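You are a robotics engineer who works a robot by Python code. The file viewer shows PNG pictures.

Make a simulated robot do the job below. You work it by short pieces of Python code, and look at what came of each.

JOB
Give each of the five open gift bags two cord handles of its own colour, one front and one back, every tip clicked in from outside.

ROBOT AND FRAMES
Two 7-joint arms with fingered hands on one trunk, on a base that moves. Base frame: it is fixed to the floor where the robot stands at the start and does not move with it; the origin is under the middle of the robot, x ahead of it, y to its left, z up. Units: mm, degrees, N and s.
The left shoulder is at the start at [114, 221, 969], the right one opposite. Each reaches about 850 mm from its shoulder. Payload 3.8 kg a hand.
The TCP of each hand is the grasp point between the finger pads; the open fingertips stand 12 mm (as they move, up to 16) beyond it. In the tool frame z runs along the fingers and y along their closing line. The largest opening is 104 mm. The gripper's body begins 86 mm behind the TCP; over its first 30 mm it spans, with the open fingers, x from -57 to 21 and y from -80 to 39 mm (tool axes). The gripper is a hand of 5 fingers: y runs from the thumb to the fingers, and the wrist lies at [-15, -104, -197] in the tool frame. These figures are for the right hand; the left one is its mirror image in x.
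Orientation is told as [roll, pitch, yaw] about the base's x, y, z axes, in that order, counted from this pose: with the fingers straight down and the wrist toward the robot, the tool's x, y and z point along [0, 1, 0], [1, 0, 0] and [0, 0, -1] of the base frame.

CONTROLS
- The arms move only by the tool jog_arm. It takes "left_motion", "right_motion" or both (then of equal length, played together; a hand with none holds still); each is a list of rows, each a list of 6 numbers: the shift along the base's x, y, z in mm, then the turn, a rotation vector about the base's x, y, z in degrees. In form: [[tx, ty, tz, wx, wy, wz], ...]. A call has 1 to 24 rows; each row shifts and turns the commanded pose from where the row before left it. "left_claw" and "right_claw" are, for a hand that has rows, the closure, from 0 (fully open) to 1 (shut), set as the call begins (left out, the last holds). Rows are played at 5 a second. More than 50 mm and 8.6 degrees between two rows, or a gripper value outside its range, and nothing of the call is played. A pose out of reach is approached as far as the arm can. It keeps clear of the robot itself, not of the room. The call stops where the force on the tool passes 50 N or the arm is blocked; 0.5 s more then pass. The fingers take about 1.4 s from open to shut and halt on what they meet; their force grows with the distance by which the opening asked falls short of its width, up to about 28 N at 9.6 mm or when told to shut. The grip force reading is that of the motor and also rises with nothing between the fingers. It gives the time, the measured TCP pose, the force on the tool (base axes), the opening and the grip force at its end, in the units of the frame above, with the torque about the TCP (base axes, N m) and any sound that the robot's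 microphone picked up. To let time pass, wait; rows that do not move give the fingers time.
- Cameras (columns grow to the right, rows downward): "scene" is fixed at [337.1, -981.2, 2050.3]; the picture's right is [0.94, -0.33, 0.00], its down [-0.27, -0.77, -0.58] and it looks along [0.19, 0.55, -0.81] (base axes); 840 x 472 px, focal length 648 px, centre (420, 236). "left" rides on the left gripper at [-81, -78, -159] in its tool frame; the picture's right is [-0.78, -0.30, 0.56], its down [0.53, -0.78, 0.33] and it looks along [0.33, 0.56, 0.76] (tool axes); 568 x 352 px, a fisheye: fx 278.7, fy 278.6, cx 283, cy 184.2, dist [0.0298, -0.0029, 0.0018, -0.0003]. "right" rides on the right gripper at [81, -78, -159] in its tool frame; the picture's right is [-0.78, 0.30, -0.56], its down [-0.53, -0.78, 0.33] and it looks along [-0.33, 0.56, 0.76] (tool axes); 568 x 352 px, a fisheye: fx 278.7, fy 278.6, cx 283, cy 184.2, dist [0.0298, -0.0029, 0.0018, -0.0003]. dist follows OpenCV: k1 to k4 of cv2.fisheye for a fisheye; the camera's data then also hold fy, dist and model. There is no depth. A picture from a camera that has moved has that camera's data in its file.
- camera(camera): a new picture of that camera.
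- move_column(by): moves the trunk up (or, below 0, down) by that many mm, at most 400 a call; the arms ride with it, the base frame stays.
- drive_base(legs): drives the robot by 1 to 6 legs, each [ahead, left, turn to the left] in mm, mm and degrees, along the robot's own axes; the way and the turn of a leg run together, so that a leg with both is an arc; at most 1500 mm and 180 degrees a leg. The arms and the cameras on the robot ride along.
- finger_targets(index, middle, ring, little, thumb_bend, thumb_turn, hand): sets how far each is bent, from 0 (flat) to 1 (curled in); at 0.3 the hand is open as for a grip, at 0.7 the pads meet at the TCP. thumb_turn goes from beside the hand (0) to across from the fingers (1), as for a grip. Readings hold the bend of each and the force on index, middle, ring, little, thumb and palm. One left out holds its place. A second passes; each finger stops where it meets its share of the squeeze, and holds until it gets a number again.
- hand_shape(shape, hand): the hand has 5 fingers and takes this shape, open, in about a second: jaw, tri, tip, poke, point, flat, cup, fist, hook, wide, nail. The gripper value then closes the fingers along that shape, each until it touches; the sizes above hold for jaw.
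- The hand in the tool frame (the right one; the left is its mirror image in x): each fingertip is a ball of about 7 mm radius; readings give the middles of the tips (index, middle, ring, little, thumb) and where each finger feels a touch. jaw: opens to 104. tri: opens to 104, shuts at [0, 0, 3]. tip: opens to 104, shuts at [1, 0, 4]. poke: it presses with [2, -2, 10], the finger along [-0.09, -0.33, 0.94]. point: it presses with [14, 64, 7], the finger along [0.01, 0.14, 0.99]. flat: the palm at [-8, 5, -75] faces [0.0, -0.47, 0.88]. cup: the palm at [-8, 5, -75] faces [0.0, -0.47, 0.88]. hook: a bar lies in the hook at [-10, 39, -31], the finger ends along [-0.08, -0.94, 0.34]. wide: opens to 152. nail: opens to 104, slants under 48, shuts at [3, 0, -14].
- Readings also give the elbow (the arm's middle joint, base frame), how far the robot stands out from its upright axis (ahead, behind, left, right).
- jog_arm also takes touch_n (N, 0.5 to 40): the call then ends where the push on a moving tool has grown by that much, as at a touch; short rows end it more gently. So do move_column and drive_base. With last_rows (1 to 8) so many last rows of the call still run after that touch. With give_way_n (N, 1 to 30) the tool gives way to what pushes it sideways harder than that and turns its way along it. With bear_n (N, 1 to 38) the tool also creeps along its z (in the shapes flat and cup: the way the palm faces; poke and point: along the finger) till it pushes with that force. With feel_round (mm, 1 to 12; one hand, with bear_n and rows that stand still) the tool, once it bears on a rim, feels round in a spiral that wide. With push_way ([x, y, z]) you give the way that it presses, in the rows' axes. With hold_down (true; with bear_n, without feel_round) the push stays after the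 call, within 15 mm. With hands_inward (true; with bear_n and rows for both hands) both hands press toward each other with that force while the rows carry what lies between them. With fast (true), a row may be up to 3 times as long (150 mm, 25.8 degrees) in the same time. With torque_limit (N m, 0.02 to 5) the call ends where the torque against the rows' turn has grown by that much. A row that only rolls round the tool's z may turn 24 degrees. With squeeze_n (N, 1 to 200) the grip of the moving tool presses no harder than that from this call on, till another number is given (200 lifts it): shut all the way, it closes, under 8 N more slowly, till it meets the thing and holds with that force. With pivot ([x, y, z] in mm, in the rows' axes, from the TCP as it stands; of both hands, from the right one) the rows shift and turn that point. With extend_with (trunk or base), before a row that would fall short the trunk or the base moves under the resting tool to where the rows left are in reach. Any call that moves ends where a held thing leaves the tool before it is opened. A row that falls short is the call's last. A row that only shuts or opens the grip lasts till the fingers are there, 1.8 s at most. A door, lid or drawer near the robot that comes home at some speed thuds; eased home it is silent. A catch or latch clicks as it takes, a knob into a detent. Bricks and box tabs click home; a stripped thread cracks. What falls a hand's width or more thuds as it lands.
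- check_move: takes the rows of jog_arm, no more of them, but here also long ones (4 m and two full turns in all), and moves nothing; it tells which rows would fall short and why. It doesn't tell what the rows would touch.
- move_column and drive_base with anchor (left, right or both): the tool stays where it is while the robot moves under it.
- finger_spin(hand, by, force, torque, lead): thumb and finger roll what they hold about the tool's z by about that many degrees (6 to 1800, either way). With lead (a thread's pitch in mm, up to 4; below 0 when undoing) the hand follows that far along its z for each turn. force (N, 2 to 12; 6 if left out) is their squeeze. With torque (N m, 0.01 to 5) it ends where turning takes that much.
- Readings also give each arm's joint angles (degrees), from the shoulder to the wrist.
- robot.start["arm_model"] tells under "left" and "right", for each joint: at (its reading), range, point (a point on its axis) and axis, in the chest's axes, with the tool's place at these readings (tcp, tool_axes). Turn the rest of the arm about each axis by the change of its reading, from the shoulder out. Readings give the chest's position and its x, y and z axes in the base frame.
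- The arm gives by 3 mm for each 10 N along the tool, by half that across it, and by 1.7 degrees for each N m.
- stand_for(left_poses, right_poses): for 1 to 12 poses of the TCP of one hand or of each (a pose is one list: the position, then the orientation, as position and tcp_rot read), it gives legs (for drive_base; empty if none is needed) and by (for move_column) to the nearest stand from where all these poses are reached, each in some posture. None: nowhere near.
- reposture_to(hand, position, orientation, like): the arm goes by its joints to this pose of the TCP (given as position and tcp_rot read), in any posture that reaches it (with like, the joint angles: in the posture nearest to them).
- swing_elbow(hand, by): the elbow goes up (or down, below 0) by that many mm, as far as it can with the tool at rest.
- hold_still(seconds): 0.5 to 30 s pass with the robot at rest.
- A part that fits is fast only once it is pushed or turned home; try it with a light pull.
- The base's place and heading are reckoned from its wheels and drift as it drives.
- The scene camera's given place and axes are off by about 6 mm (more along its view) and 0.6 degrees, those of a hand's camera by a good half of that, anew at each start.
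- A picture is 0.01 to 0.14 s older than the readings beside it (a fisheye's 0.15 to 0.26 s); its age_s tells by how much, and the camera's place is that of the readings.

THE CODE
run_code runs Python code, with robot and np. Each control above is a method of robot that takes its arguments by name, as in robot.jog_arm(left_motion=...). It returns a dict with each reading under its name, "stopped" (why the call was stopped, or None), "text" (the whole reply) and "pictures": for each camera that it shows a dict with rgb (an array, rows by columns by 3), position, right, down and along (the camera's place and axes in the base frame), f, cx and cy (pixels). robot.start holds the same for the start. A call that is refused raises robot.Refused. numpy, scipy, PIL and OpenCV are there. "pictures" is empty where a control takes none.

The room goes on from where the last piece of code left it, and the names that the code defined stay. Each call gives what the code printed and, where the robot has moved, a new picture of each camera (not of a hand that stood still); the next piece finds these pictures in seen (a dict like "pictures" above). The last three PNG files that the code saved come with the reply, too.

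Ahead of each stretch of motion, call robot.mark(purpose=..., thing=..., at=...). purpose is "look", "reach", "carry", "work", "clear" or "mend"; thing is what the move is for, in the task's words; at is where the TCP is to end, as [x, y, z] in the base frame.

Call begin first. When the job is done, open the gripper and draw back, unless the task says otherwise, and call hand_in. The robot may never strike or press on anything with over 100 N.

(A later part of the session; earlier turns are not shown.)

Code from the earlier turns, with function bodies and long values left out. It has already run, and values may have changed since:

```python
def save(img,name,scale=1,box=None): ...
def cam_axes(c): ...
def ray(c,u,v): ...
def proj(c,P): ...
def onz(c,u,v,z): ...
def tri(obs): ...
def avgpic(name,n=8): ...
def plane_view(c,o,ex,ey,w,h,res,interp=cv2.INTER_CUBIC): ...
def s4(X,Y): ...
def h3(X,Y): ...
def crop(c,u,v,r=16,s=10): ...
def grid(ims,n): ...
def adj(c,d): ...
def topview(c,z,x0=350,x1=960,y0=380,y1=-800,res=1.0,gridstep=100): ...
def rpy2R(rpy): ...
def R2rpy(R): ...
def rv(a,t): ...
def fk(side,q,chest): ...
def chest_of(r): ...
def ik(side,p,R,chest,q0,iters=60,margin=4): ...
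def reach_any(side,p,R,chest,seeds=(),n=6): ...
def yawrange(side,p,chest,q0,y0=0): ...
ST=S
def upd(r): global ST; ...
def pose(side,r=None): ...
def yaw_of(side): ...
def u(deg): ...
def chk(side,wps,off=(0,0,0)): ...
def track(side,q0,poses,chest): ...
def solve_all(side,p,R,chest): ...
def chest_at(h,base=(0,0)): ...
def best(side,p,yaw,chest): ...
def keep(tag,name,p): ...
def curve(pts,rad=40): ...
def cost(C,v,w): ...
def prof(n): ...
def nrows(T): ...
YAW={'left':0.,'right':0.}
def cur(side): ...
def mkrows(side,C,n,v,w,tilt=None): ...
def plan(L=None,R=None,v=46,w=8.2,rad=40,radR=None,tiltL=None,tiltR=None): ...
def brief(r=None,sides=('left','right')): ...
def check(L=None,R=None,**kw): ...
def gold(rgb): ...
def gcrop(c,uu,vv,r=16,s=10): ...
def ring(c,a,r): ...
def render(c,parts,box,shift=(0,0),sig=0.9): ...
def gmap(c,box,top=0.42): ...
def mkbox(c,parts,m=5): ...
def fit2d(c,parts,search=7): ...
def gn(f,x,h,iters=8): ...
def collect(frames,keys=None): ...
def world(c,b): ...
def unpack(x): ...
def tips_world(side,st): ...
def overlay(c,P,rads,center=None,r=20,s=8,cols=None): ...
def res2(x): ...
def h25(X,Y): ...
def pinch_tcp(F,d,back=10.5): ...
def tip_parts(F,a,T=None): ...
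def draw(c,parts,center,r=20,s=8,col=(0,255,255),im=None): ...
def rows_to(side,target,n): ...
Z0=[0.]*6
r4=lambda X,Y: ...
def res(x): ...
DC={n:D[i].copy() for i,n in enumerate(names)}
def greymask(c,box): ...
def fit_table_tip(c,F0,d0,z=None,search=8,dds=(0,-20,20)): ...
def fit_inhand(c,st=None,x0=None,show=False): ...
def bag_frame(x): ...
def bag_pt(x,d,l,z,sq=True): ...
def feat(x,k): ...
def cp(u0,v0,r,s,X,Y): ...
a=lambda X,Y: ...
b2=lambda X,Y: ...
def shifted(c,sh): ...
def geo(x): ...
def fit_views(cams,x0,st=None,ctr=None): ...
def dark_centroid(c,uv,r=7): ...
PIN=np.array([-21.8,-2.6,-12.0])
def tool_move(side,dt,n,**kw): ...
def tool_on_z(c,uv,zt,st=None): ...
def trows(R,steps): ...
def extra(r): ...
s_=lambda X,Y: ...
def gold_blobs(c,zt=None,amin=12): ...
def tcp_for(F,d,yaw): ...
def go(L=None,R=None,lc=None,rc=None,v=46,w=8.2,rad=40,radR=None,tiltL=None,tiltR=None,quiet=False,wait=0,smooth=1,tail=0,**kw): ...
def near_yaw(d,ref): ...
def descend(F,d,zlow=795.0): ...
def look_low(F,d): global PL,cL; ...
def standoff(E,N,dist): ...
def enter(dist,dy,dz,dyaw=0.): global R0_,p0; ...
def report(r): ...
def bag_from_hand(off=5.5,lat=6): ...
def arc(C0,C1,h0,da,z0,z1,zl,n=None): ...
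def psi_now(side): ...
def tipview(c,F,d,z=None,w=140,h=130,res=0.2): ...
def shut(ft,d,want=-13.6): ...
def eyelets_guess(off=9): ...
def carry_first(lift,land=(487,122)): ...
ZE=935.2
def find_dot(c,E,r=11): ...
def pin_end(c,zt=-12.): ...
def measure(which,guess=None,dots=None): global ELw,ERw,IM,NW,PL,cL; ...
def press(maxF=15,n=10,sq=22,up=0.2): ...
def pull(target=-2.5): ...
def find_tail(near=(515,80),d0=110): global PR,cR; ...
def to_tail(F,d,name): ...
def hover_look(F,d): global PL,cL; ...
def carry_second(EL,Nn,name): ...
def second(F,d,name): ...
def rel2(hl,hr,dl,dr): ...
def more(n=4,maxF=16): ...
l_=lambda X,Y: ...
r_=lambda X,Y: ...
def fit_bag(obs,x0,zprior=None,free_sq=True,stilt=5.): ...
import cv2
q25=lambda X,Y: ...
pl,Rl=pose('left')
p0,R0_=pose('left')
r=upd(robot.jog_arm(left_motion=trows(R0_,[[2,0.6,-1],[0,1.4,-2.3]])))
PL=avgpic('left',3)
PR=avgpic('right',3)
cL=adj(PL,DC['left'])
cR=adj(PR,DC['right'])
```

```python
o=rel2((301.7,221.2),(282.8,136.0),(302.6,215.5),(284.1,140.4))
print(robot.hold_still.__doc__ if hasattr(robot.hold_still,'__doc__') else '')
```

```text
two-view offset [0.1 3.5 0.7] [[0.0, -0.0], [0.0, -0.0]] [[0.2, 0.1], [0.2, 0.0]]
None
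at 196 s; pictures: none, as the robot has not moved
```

```python
p0,R0_=pose('left')
r=upd(robot.jog_arm(left_motion=trows(R0_,[[0.3,3.5,0.6]]+[[-1.3,0,0]]*6),touch_n=3)); cur('left'); report(r)
def two(cl=(300,217),cr=None,r=14,s=22):
    global PL,PR,cL,cR
    PL=avgpic('left',3); PR=avgpic('right',3); cL=adj(PL,DC['left']); cR=adj(PR,DC['right'])
    pl,Rl=pose('left'); cr=cr or tuple(np.round(proj(cR,pl+Rl@PIN)).astype(int)); 
    global TW; TW=(cl,cr,r,s)
    save(np.hstack([crop(PL,*cl,r,s),crop(PR,*cr,r,s)]),'a.png')
def rel4(hl,dl,hr,dr):
    cl,cr,r,s=TW; a=lambda P:cp(*cl,r,s,*P); b=lambda P:cp(*cr,r,s,P[0]-2*r*s,P[1])
    return rel2(a(hl),b(hr),a(dl),b(dr))
two()
```

```text
moved [-5.6  2.8  1.3] F [ 1.5  0.4 -0.3] gap 5.7 ff 6.3 6.2 tips [-4.0, 9.5, -12.8] [-2.3, -12.9, -14.1] H [514.4, -153.2, 942.8] [-2.1, -1.8, 8.5] heard None | stopped in row 7 (left
at 198 s; pictures: scene, left, a.png
```

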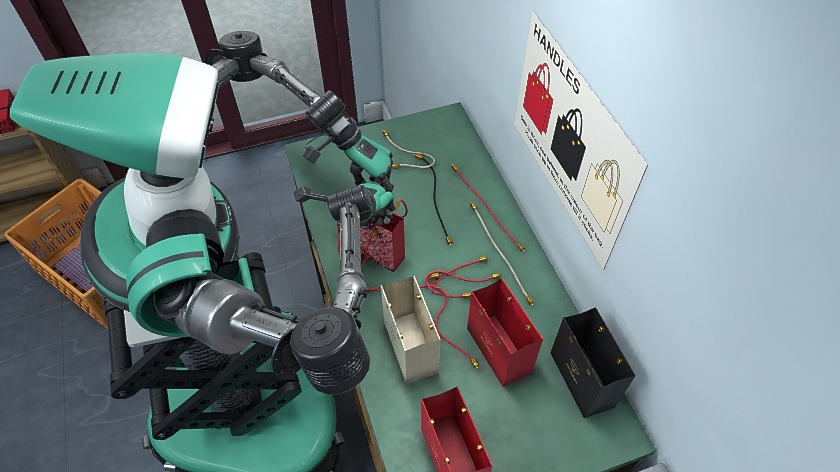

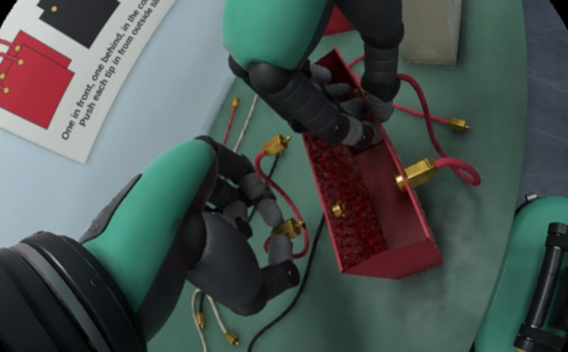

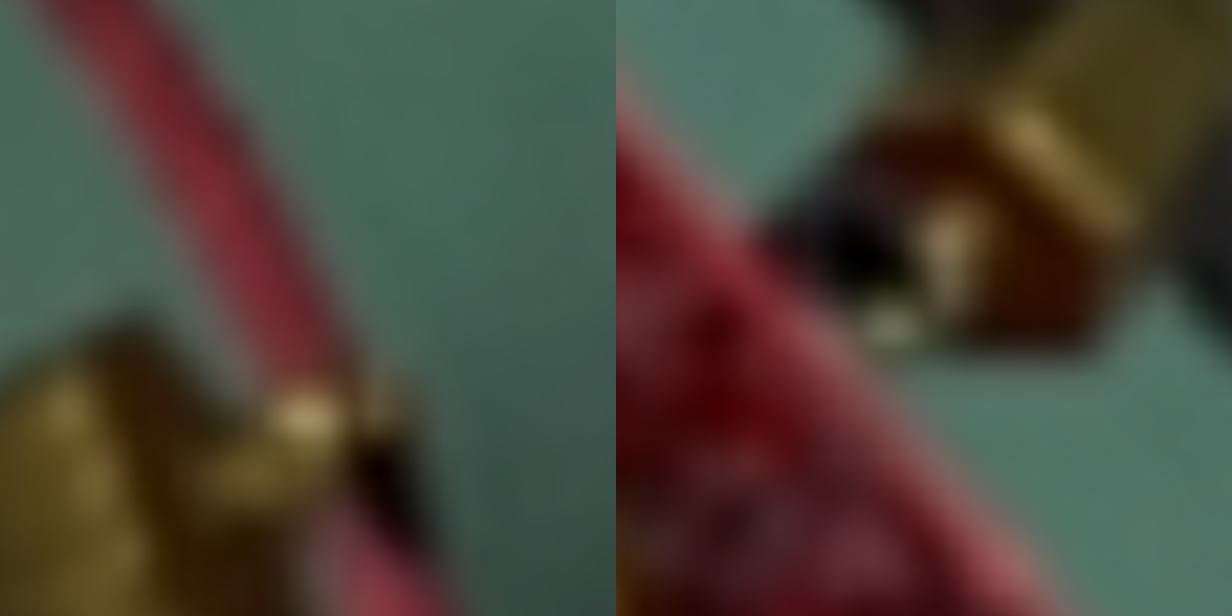

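```python
o=rel4((345,410),(385,465),(905,295),(862,258))
p0,R0_=pose('left')
r=upd(robot.jog_arm(left_motion=trows(R0_,[[0.5,-1.0,0],[-0.3,-0.9,0],[-1.2,0,0],[-1.2,0,0]]),touch_n=3)); cur('left'); report(r); two()
```

```text
two-view offset [ 1.3 -2.4 -0.4] [[0.8, 0.5], [0.7, 0.0]] [[0.7, 0.5], [0.6, 0.0]]
moved [-1.3 -0.8 -0.7] F [ 2.4 -1.7 -0.4] gap 5.8 ff 7.1 7.4 tips [-4.0, 9.5, -12.8] [-2.3, -12.9, -14.1] H [514.2, -152.4, 942.5] [-3.0, -1.4, 9.5] heard None |
at 200 s; pictures: scene, a.png
```

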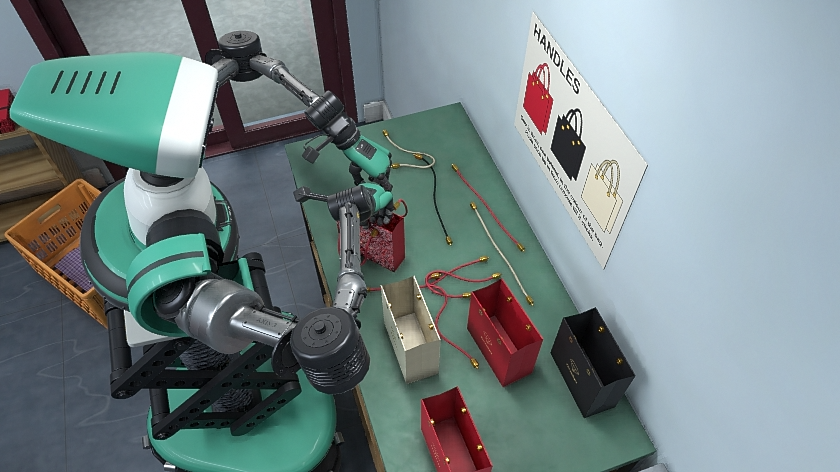

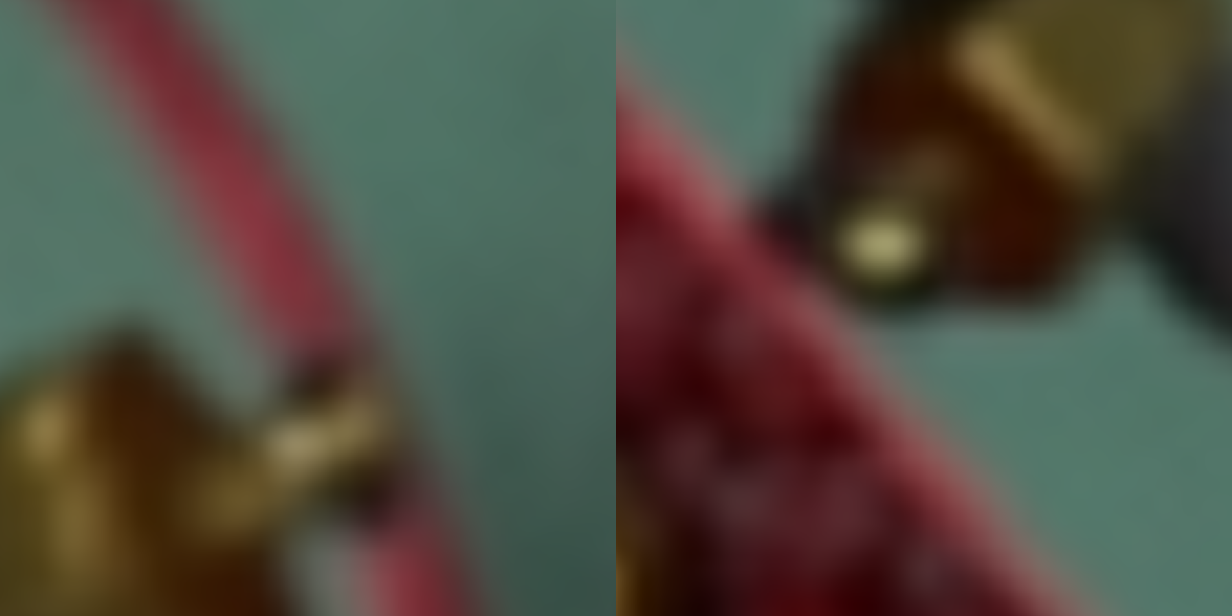

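```python
r=press(15,8); two()
```

```text
moved [-10.8  -2.9  -1. ] F [ 7.5 -3.5  2.2] gap 2.7 ff 19.4 22.9 tips [-4.3, 7.1, -13.1] [-2.3, -12.9, -14.1] H [512.7, -154.5, 943.2] [-4.4, -7.2, 9.6] heard snap |
at 202 s; pictures: scene, left, a.png
```

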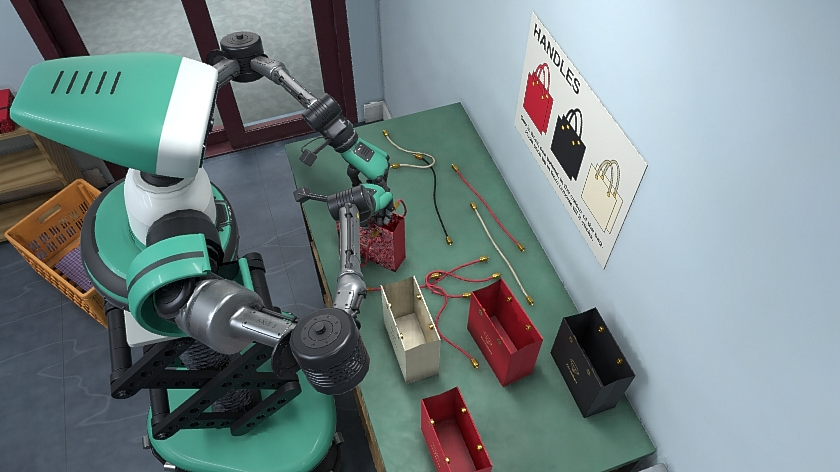

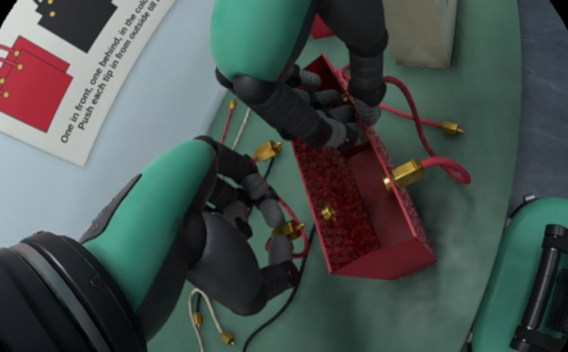

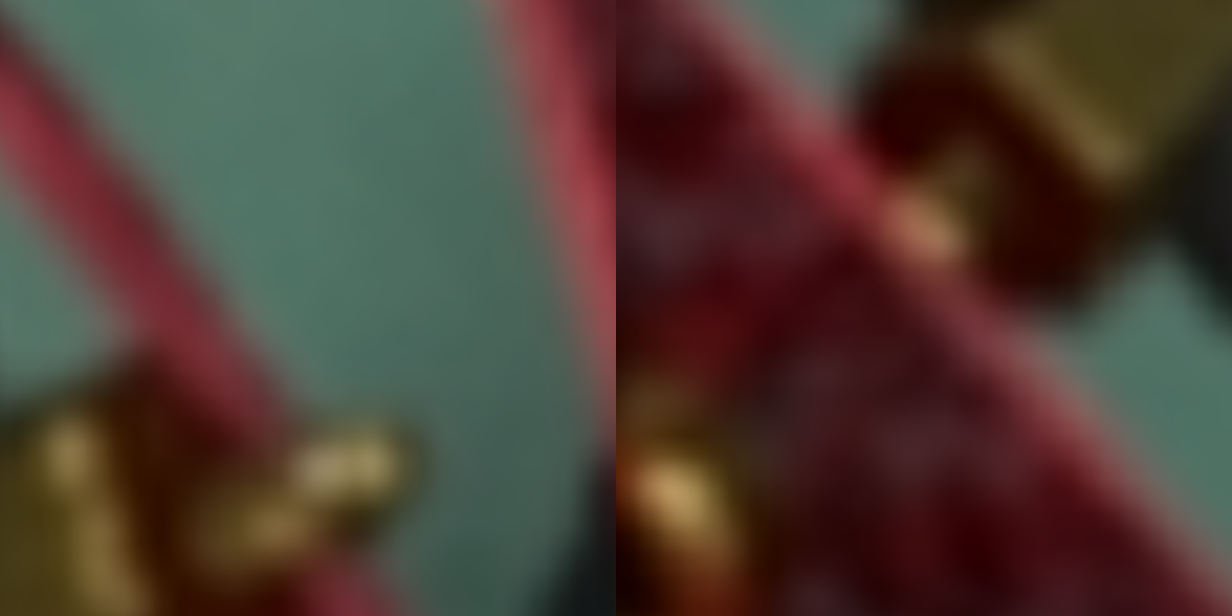

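```python
print(pull()); two()
```

```text
moved [-3.5 -1.8  0.1] F [-2.1  1.1 -0.3] gap 4.2 ff 22.8 21.9 tips [-5.8, 8.3, -13.9] [-3.6, -12.7, -14.4] H [515.7, -151.4, 945.3] [-2.2, 2.9, 7.1] heard None | 
-2.136345306718197
at 204 s; pictures: scene, left, a.png
```

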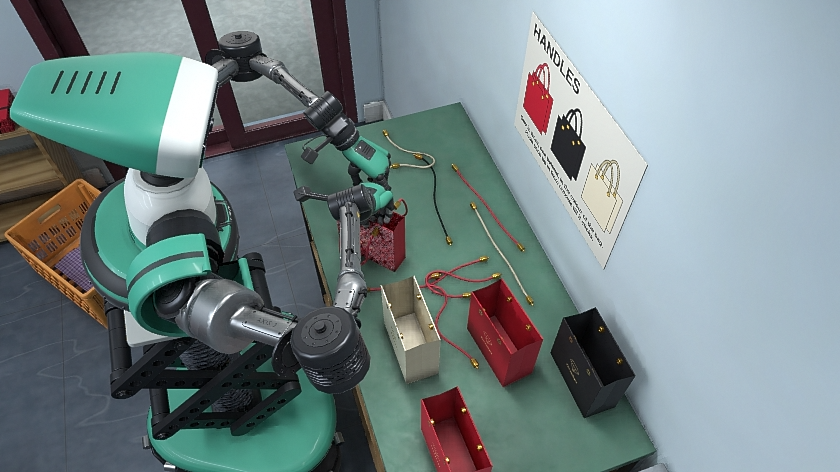

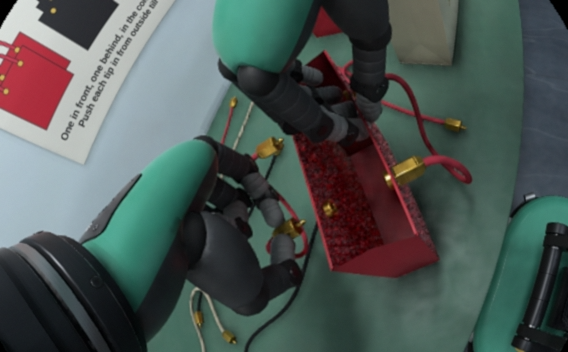

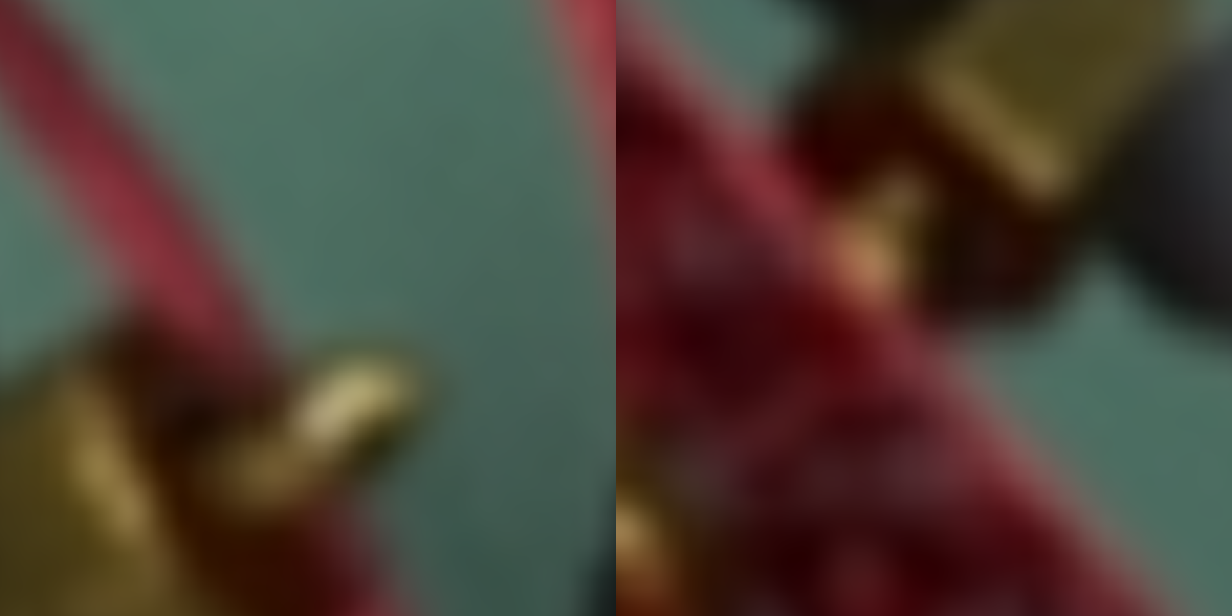

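```python
PS=avgpic('scene',6); cS=adj(PS,DC['scene'])
save(topview(cS,804,res=0.8),'a.png')
print(robot.start['arm_model']['left'])
```

```text
{'at': [142.24, 17.56, -62.52, 88.23, 82.42, -115.17, 67.49], 'range': [[-66.0, 170.0], [-23.0, 147.0], [-147.0, 147.0], [2.0, 144.0], [-164.0, 164.0], [-115.0, 115.0], [-172.0, 172.0]], 'point': [[39.6, 152.2, 0.2], [39.6, 221.2, 0.1], [90.8, 247.6, 66.2], [204.1, 284.3, 234.9], [202.4, 206.2, 311.0], [161.6, 19.7, 426.4], [208.6, 19.7, 397.8]], 'axis': [[0.0, -1.0, 0.0001], [-0.7907, 0.0001, 0.6122], [-0.5837, -0.3017, -0.7539], [0.7867, -0.4399, -0.433], [0.1829, 0.8361, -0.5172], [-0.4807, -0.3828, -0.7889], [-0.854, 0.0, 0.5203]], 'slides': [False, False, False, False, False, False, False], 'tcp': [331.4, 4.7, 281.6], 'tool_axes': [[0.0, 1.0, -0.0001], [0.9295, 0.0, 0.3689], [0.3689, -0.0001, -0.9295]]}
at 204 s; pictures: a.png
```

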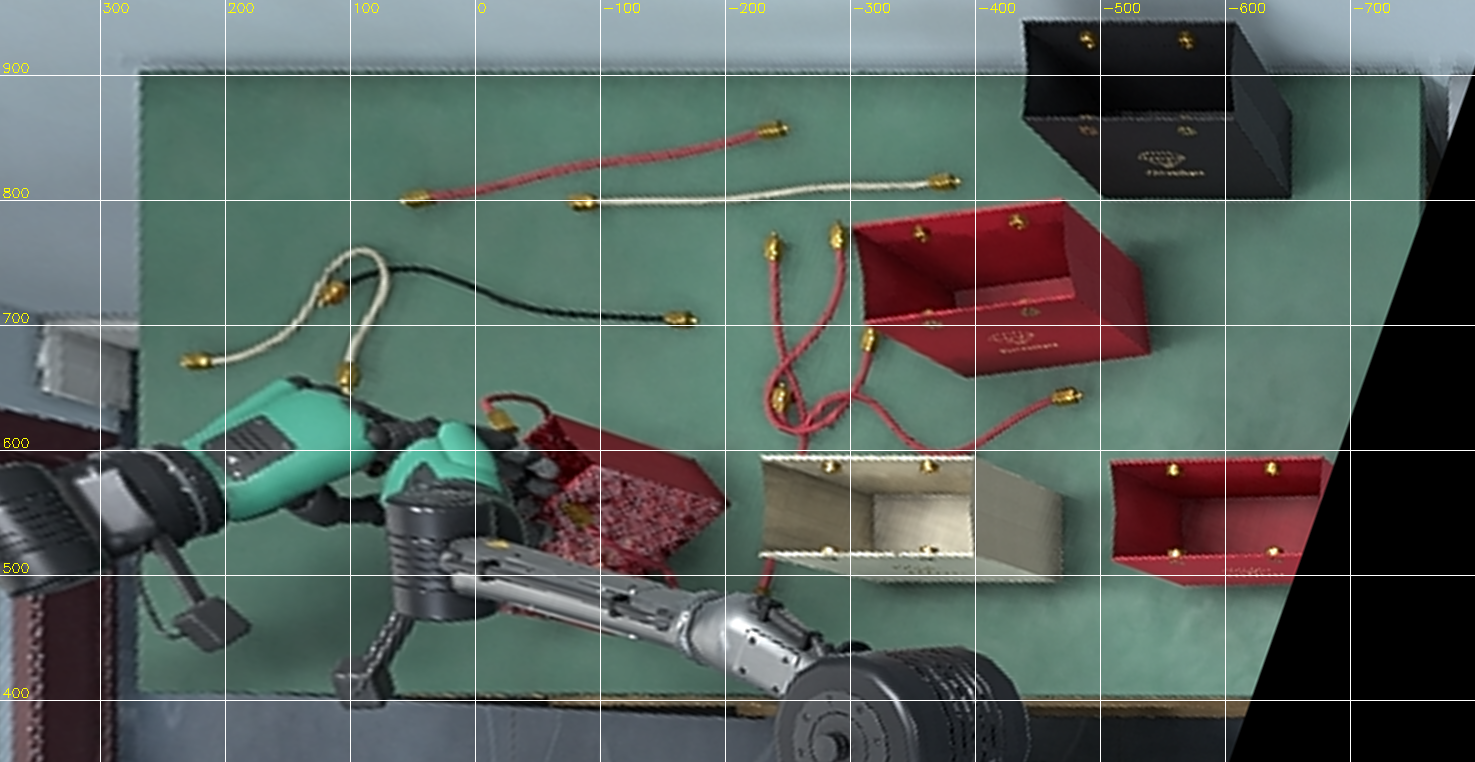

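```python
print(chest_of(ST)[0],chest_at(130,(113.8,-115.8))[0])
Lp={'insR':standoff([571,-135,935],45,0),'insL':standoff([522,-86,935],45,0),'apex':[497,125,1112,-32],'land':[487,122,1050,-35]}
def pk(F,d,ref=-30):
    y=near_yaw(d,ref); t=tcp_for(F,d,y); return [t[0],t[1],793,y]
Lp['tail']=pk((522,84),112,-150)
for k,F,d in [('blk1r',(600,-127),-88),('blk2r',(703,-169),-90),('crm1a',(650,102),-175),('crm2b',(813,-381),-88),('red3b',(857,-246),-85),('red4a',(471,-228),172),('red6b',(642,-479),-85),('red5b',(693,-317),-8),('red5a',(774,-290),3),('red4b',(765,-239),2)]: Lp[k]=pk(F,d)
Rp={'hold':[505,-163,944,55],'f1':[555,-143,964,175],'f2':[490,-125,964,-5],'Bf':[496,-394,944,10],'Bb':[564,-394,944,190],'C':[666,-466,944,17],'D':[802,-580,944,10],'Dhi':[802,-580,1110,10],'E':[493,-645,944,10],'Eb':[561,-645,944,190],'park':[656,-660,944,10]}
print('          '+' '.join('%5s'%k for k in Lp)+' | '+' '.join('%4s'%k for k in Rp))
for h in (130,60):
  for by in (-116,-160,-200,-240,-280,-330):
    ch=chest_at(h,(128,by))
    print('%4d %4d '%(h,by),' '.join('%5.0f'%best('left',np.array(p[:3]),p[3],ch) for p in Lp.values()),'|',' '.join('%4.0f'%best('right',np.array(p[:3]),p[3],ch) for p in Rp.values()))
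```

```text
[ 132.9 -120.  1131.5] [ 132.5 -115.8 1130.6]
           insR  insL  apex  land  tail blk1r blk2r crm1a crm2b red3b red4a red6b red5b red5a red4b | hold   f1   f2   Bf   Bb    C    D  Dhi    E   Eb park
 130 -116     25    11    12     4    32    32    39    50   -99   -99    39   -99   -99   -99   -99 |    7   18    8   -4    9   38   49   29   33   19   56
 130 -160     22     9    15     8    29    27    46    47   -99   -99    34   -99   -99   -99   -99 |   10   18   15   -7   12   34   58   44   24   13   55
 130 -200     20     8    19    12    26    23    49    45   -99   -99    30   -10   -99   -99   -99 |   14   17   22   -8   14   32   58   45   17    9   48
 130 -240     19     9    24    17    26    21    46    42   -99    18    26     3   -99   -99   -99 |   19   15   25   -7   15   30   57   45   10    5   42
 130 -280     19    10    30    23    23    19    43    38     9    28    24    12     9   -99   -99 |   25    8   18   -5   17   29   57   45    5    5   37
 130 -330     20    13    34    32    19    18    42    33    23    36    23    23    17   -99    15 |   33  -99    9   -1   16   30   57   45   -1   10   32
  60 -116     21     8    20    10    28    21    41    46   -99   -99    29   -99   -99   -99   -99 |    5   12    9   -5    6   35   50   21   28   16   49
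  60 -160     18     5    24    13    25    16    42    44   -99    14    23   -18   -99   -99   -99 |    8   12   16   -8    6   31   50   33   23    9   49
  60 -200     16     5    27    17    25    12    37    42    -4    24    19    -4    -7   -99   -99 |   12   12   23   -9    9   28   50   33   16    5   45
  60 -240     15     5    30    22    25     9    34    38    12    32    15     6     5   -99     5 |   17   12   25   -8   11   26   49   33   10    2   39
  60 -280     15     6    29    28    24     8    32    36    22    39    13    15    12   -99    13 |   23    9   19   -6   11   25   49   34    4    2   34
  60 -330     16    10    28    30    22     7    30    31    32    46    11    24    19    11    18 |   31   -6    9   -2   10   26   50   34   -2    6   28
at 204 s; pictures: none, as the robot has not moved
```

```python
def rows_for(side,W,v=46,w=8.2,rad=40,n=None,smooth=1):
    C=curve([cur(side)]+list(W),rad); n0=nrows(cost(C,v,w)[-1]); n=max(n or 0,n0)
    A=np.array(mkrows(side,C,n,v,w,None)[0])
    if smooth>1: A=np.array([np.convolve(A[:,k],np.ones(smooth)/smooth) for k in range(6)]).T
    return A.tolist()
def play(Lr=None,Rr=None,lc=None,rc=None,quiet=False,**kw):
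    RW={s:[list(map(float,x)) for x in r] for s,r in(('left',Lr),('right',Rr)) if r}; n=max(map(len,RW.values()))
    for s in RW: RW[s]+=[list(Z0)]*(n-len(RW[s]))
    k=int(np.ceil(n/24)); idx=np.linspace(0,n,k+1).round().astype(int); heard=[]
    for i,j in zip(idx[:-1],idx[1:]):
        a=dict(kw)
        for s in RW: a[s+'_motion']=RW[s][i:j]
        if lc is not None and i==0: a['left_claw']=lc
        if rc is not None and i==0: a['right_claw']=rc
        r=upd(robot.jog_arm(**a))
        for s in RW: YAW[s]+=sum(x[5] for x in RW[s][i:j]); cur(s)
        if r.get('heard'): heard.append(r['heard'])
        if r['stopped']: break
    if not quiet or r['stopped']: brief(r,tuple(RW))
    if heard: print('HEARD',heard)
    return r
def test(Lr=None,Rr=None):
    RW={s:[list(map(float,x)) for x in r] for s,r in(('left',Lr),('right',Rr)) if r}; n=max(map(len,RW.values())); a={}
    for s in RW:
        rows=RW[s]+[list(Z0)]*(n-len(RW[s]))
        if n>24:
            idx=np.linspace(0,n,25).round().astype(int); rows=[[float(x) for x in np.sum(rows[i:j],axis=0)] for i,j in zip(idx[:-1],idx[1:])]
        a[s+'_motion']=rows
    t=robot.check_move(**a)['text']; return n,' / '.join(l for l in t.split('\n') if 'fingertips' not in l)
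W_=lambda k:[list(Z0)]*k
save(topview(cS,953,res=0.8),'a.png')
Fb,db,q=fit_table_tip(cS,(703,-169),-90); print(Fb,db,q)
cl=cur('left'); cr=cur('right'); n_=u(cl[3]+90); print(cl,cr)
yaw=near_yaw(db,0); t=tcp_for(Fb,db,yaw); h=t-5*u(db)
Lr=W_(2)+rows_for('left',[[*(cl[:3]+6*n_+[0,0,22]),cl[3]],[*(cl[:3]+60*n_+[0,0,50]),cl[3]+4],[690,-90,940,-12],[h[0],h[1],826,yaw]],v=24,rad=[15,30,50])
Rr=W_(5)+rows_for('right',[[cr[0]+5,cr[1]-15,1125,cr[3]-4],[600,-430,1128,28],[647,-660,1125,10],[649,-661.5,975,10]],rad=[55,150,45],smooth=2)
print(len(Lr),len(Rr),test(Lr,Rr))
```

```text
[ 703.71683326 -172.01730213  806.        ] -91.62772299523618 0.9185405701134481
[552.8 -63.4 924.3 -42.5] [ 515.7 -151.4  945.3   56.7]
17 25 (25, 'every row is in reach')
at 204 s; pictures: scene, a.png
```

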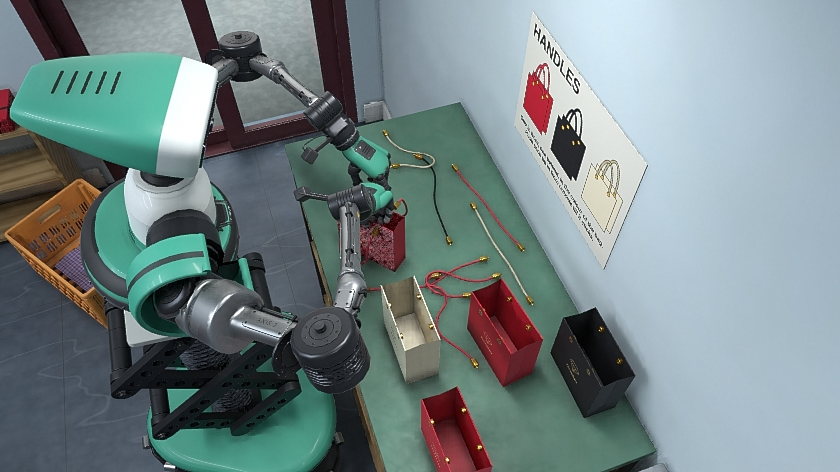

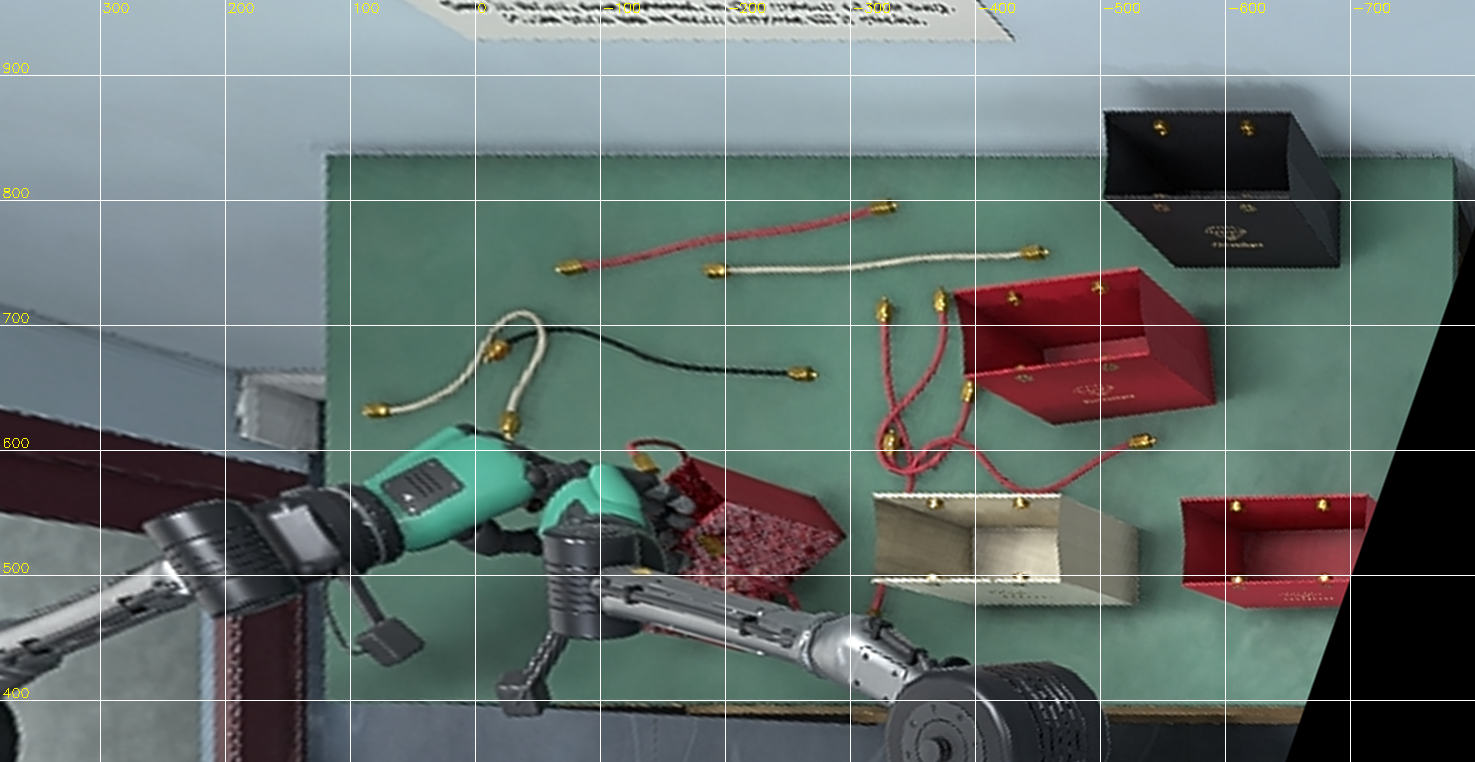

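```python
Rr=W_(5)+rows_for('right',[[cr[0]+5,cr[1]-15,1125,cr[3]-4],[600,-430,1128,28],[647,-660,1125,10],[649,-661.5,975,10]],rad=[55,150,45],v=49)
print(len(Rr))
robot.mark(purpose='carry',thing='red gift bag',at=[645.,-661.5,945.])
r=play(Lr,Rr,lc=0.78)
```

```text
23
t 209.5 stopped: None | sound: []
  left [704.2, -152.4, 827.5] [0.1, 0.3, -1.5] F [0.5, 0.0, 0.9] gap 22.7 grip 0.0 ff [0.0, 0.0, 0.0, 0.0, 0.0, 0.0] q [79, 16, -81, 85, 36, -76, 69] elb [444, 156, 1028]
  right [649.3, -662.2, 970.0] [0.5, 0.4, 9.7] F [0.0, -0.1, -0.4] gap 0.0 grip 26.0 ff [16.8, 5.0, 4.6, 0.0, 25.7, 0.0] q [122, 84, -108, 78, 103, -60, -19] elb [229, -629, 1139]
at 210 s; pictures: scene, right, left
```

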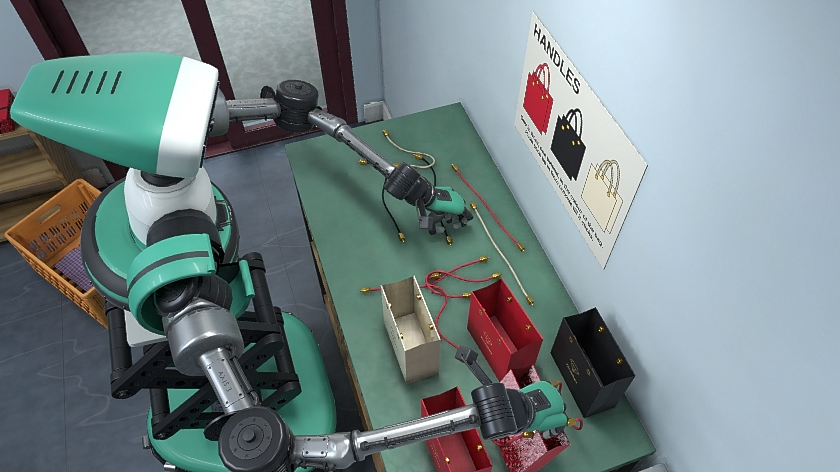

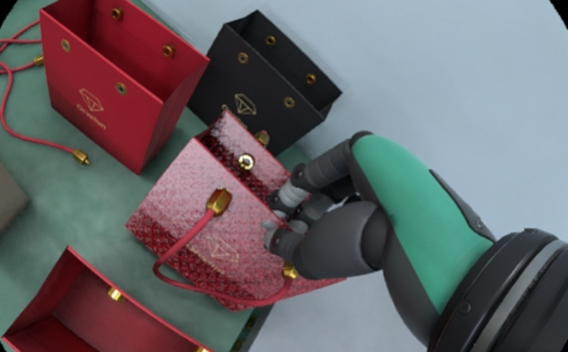

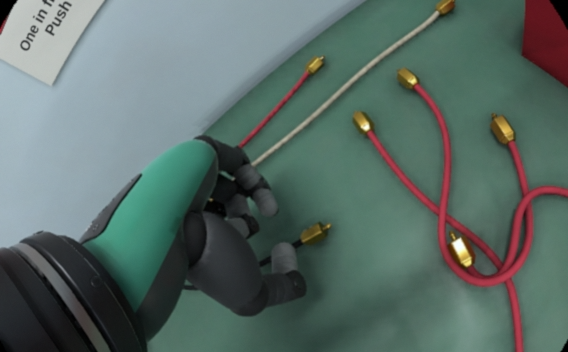

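```python
PR=avgpic('right',3); cR=adj(PR,DC['right'])
save(cv2.resize(PR['rgb'],None,fx=2.5,fy=2.5,interpolation=cv2.INTER_CUBIC),'b.png')
for uv,z in(((125,226),826),((345,280),826),((195,139),978),((258,312),801),((238,350),801),((300,150),801),((139,174),801)): print(uv,onz(cR,*uv,z).round(1))
Fb,db=hover_look(Fb,db)
```

```text
(125, 226) [ 614.7 -570.6  826. ]
(345, 280) [ 741.2 -853.8  826. ]
(195, 139) [ 655.9 -580.3  978. ]
(258, 312) [ 634.9 -761.5  801. ]
(238, 350) [ 579.2 -762.9  801. ]
(300, 150) [ 894.6 -690.8  801. ]
(139, 174) [ 677.8 -538.6  801. ]
hover [ 702.3 -171.3  806. ] -92.7 0.98
at 211 s; pictures: b.png, a.png
```

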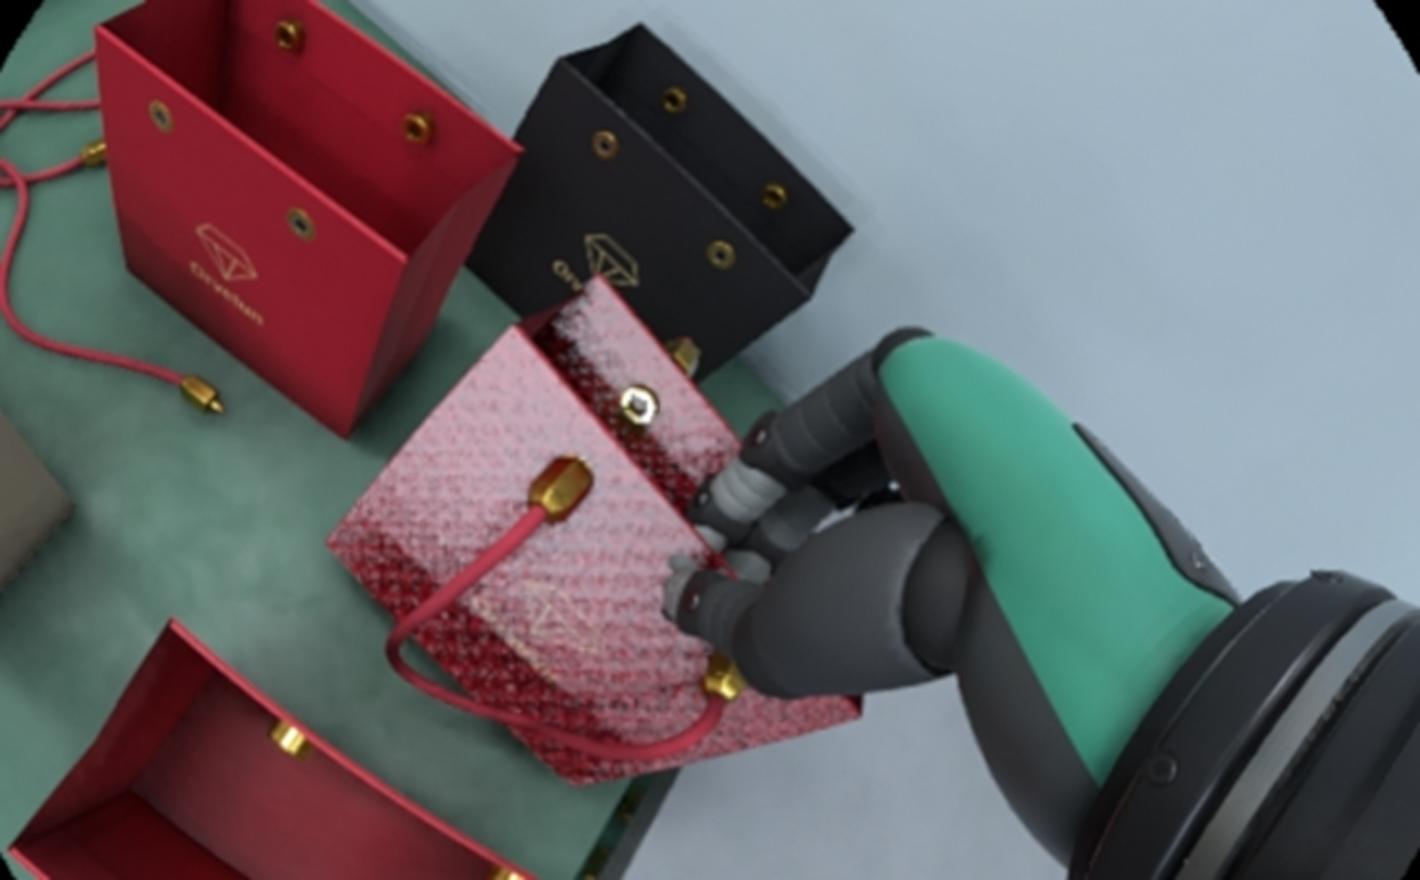

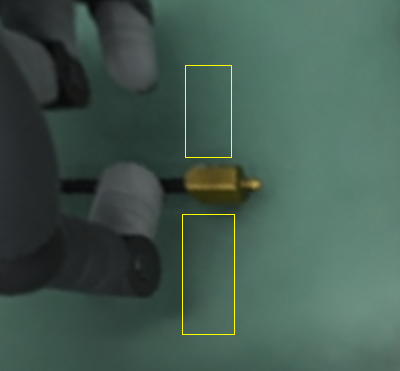

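```python
obs=[(cR,'hl',q25(516,324)),(cR,'hr',q25(860,714)),(cR,'hlb',q25(330,543)),(cR,'hrb',q25(578,785))]
x,e=fit_bag(obs,[650,-655,978,0,3,0,1.],free_sq=False); print(x.round(2),e)
for k in('hlb','hrb','wlb','wrb'): print(k,feat(x,k).round(1))
for k,uv in(('Dfl',(563,59)),('Dfr',(810,295)),('Dbl',(641,23)),('Dbr',(853,230)),('Cfl',(97,27)),('Cfr',(405,259)),('Cbr',(523,150)),('Ebl',(173,620)),('Efl',(12,850))): print(k,onz(cR,*q25(*uv),953).round(1))
```

```text
[ 656.24 -655.23  977.35   -6.2    15.24    2.16    1.  ] {'hl0': [-0.4, 0.1], 'hr1': [0.3, -0.3], 'hlb2': [0.7, -0.3], 'hrb3': [-0.3, 0.6]}
hlb [ 626.  -570.8  833.5]
hrb [ 608.3 -719.7  828.1]
wlb [ 692.7 -578.   815.3]
wrb [ 675.  -726.9  809.8]
Dfl [ 801.1 -504.8  953. ]
Dfr [ 799.9 -650.8  953. ]
Dbl [ 867.5 -503.9  953. ]
Dbr [ 865.1 -651.3  953. ]
Cfl [ 656.6 -393.1  953. ]
Cfr [ 675.1 -539.4  953. ]
Cbr [ 743.4 -531.5  953. ]
Ebl [ 558.8 -565.8  953. ]
Efl [ 490.8 -567.8  953. ]
at 211 s; pictures: none, as the robot has not moved
```

```python
robot.mark(purpose='carry',thing='red gift bag',at=[630.,-660.,946.])
r=play(Rr=[[8,1,-2,0,0,2],[8,1,-4,0,0,2],[2,0,-4,0,0,1],[-6,0,-4,0,0,0],[-10,0,-4.5,0,0,0],[-11,0,-3,0,0,0],[-8,0,-2,0,0,0],[-3,0,-0.8,0,0,0]])
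PR=avgpic('right',3); cR=adj(PR,DC['right'])
save(cv2.resize(PR['rgb'],None,fx=2.5,fy=2.5,interpolation=cv2.INTER_CUBIC),'b.png')
```

```text
t 212.9 stopped: None | sound: []
  right [629.3, -659.7, 948.7] [0.2, 0.0, 15.1] F [-0.1, 1.5, 2.6] gap 0.0 grip 26.7 ff [14.6, 4.3, 7.7, 0.0, 24.0, 0.1] q [120, 88, -108, 81, 106, -58, -27] elb [212, -633, 1134]
at 213 s; pictures: scene, right, b.png
```

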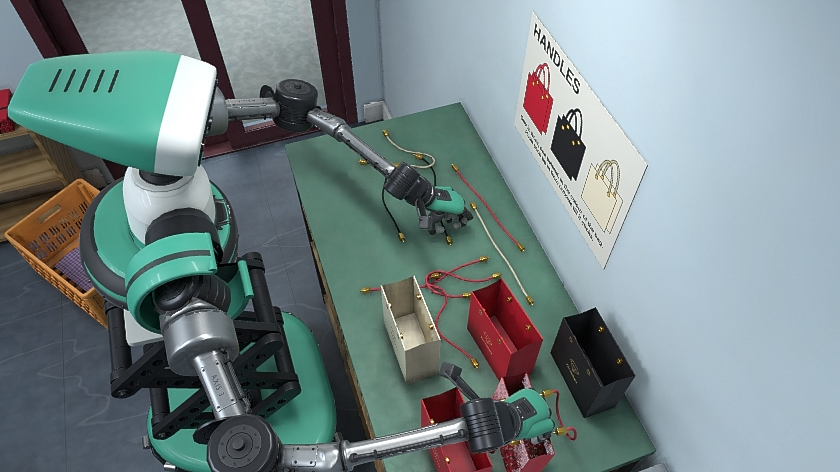

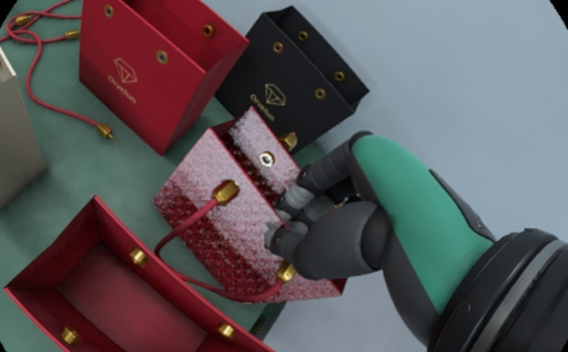

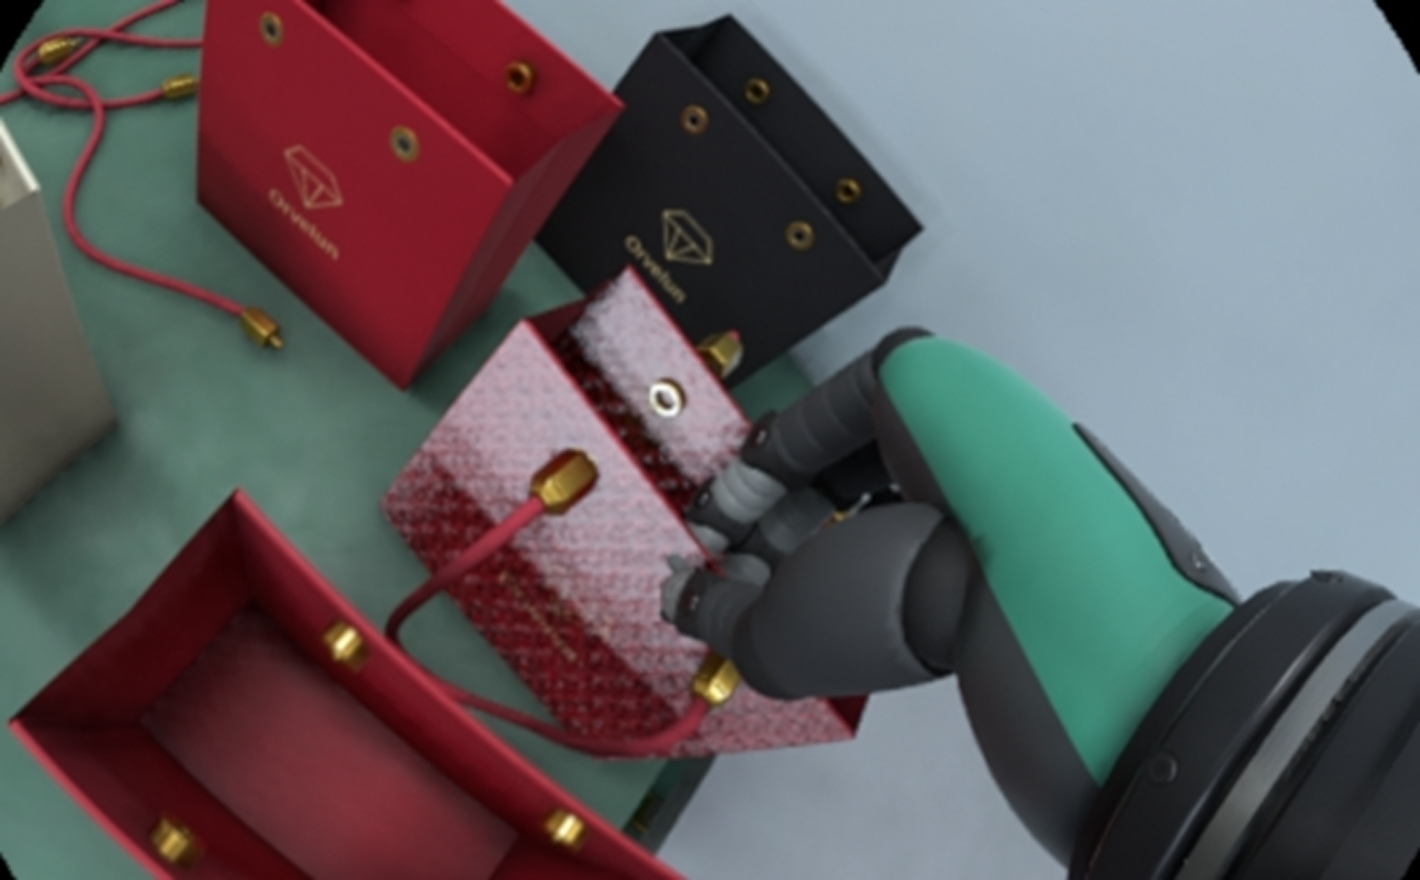

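```python
obs=[(cR,'hl',q25(525,320)),(cR,'hr',q25(853,735)),(cR,'hlb',q25(381,505))]
x,e=fit_bag(obs,[635,-655,953,0,3,0,1.],free_sq=False); print(x.round(2),e)
cr=cur('right')
Rr=W_(3)+rows_for('right',[[cr[0],cr[1],1005,cr[3]],[802,-584,1005,10],[802,-584,941,10]],rad=[22,24],v=34)
print(test(None,Rr))
robot.mark(purpose='reach',thing='black gift bag',at=[802.,-584.,941.])
r=play(Rr=Rr,rc=0.62)
PR=avgpic('right',3); cR=adj(PR,DC['right']); PS=avgpic('scene',3); cS=adj(PS,DC['scene'])
save(cv2.resize(PR['rgb'],None,fx=2.5,fy=2.5,interpolation=cv2.INTER_CUBIC),'b.png'); save(crop(PS,540,392,80,6),'a.png')
```

```text
[ 633.25 -650.26  955.53   -6.21    5.25    0.75    1.  ] {'hl0': [-0.1, -0.2], 'hr1': [-0.1, 0.0], 'hlb2': [0.3, 0.3]}
(13, 'every row is in reach')
t 218.1 stopped: None | sound: []
  right [801.3, -586.0, 937.7] [0.2, 0.5, 9.8] F [-0.6, -0.5, 0.1] gap 39.9 grip 0.0 ff [0.0, 0.0, 0.0, 0.0, 0.0, 0.1] q [106, 50, -105, 43, 114, -52, -22] elb [382, -547, 1151]
at 218 s; pictures: scene, right, b.png, a.png
```

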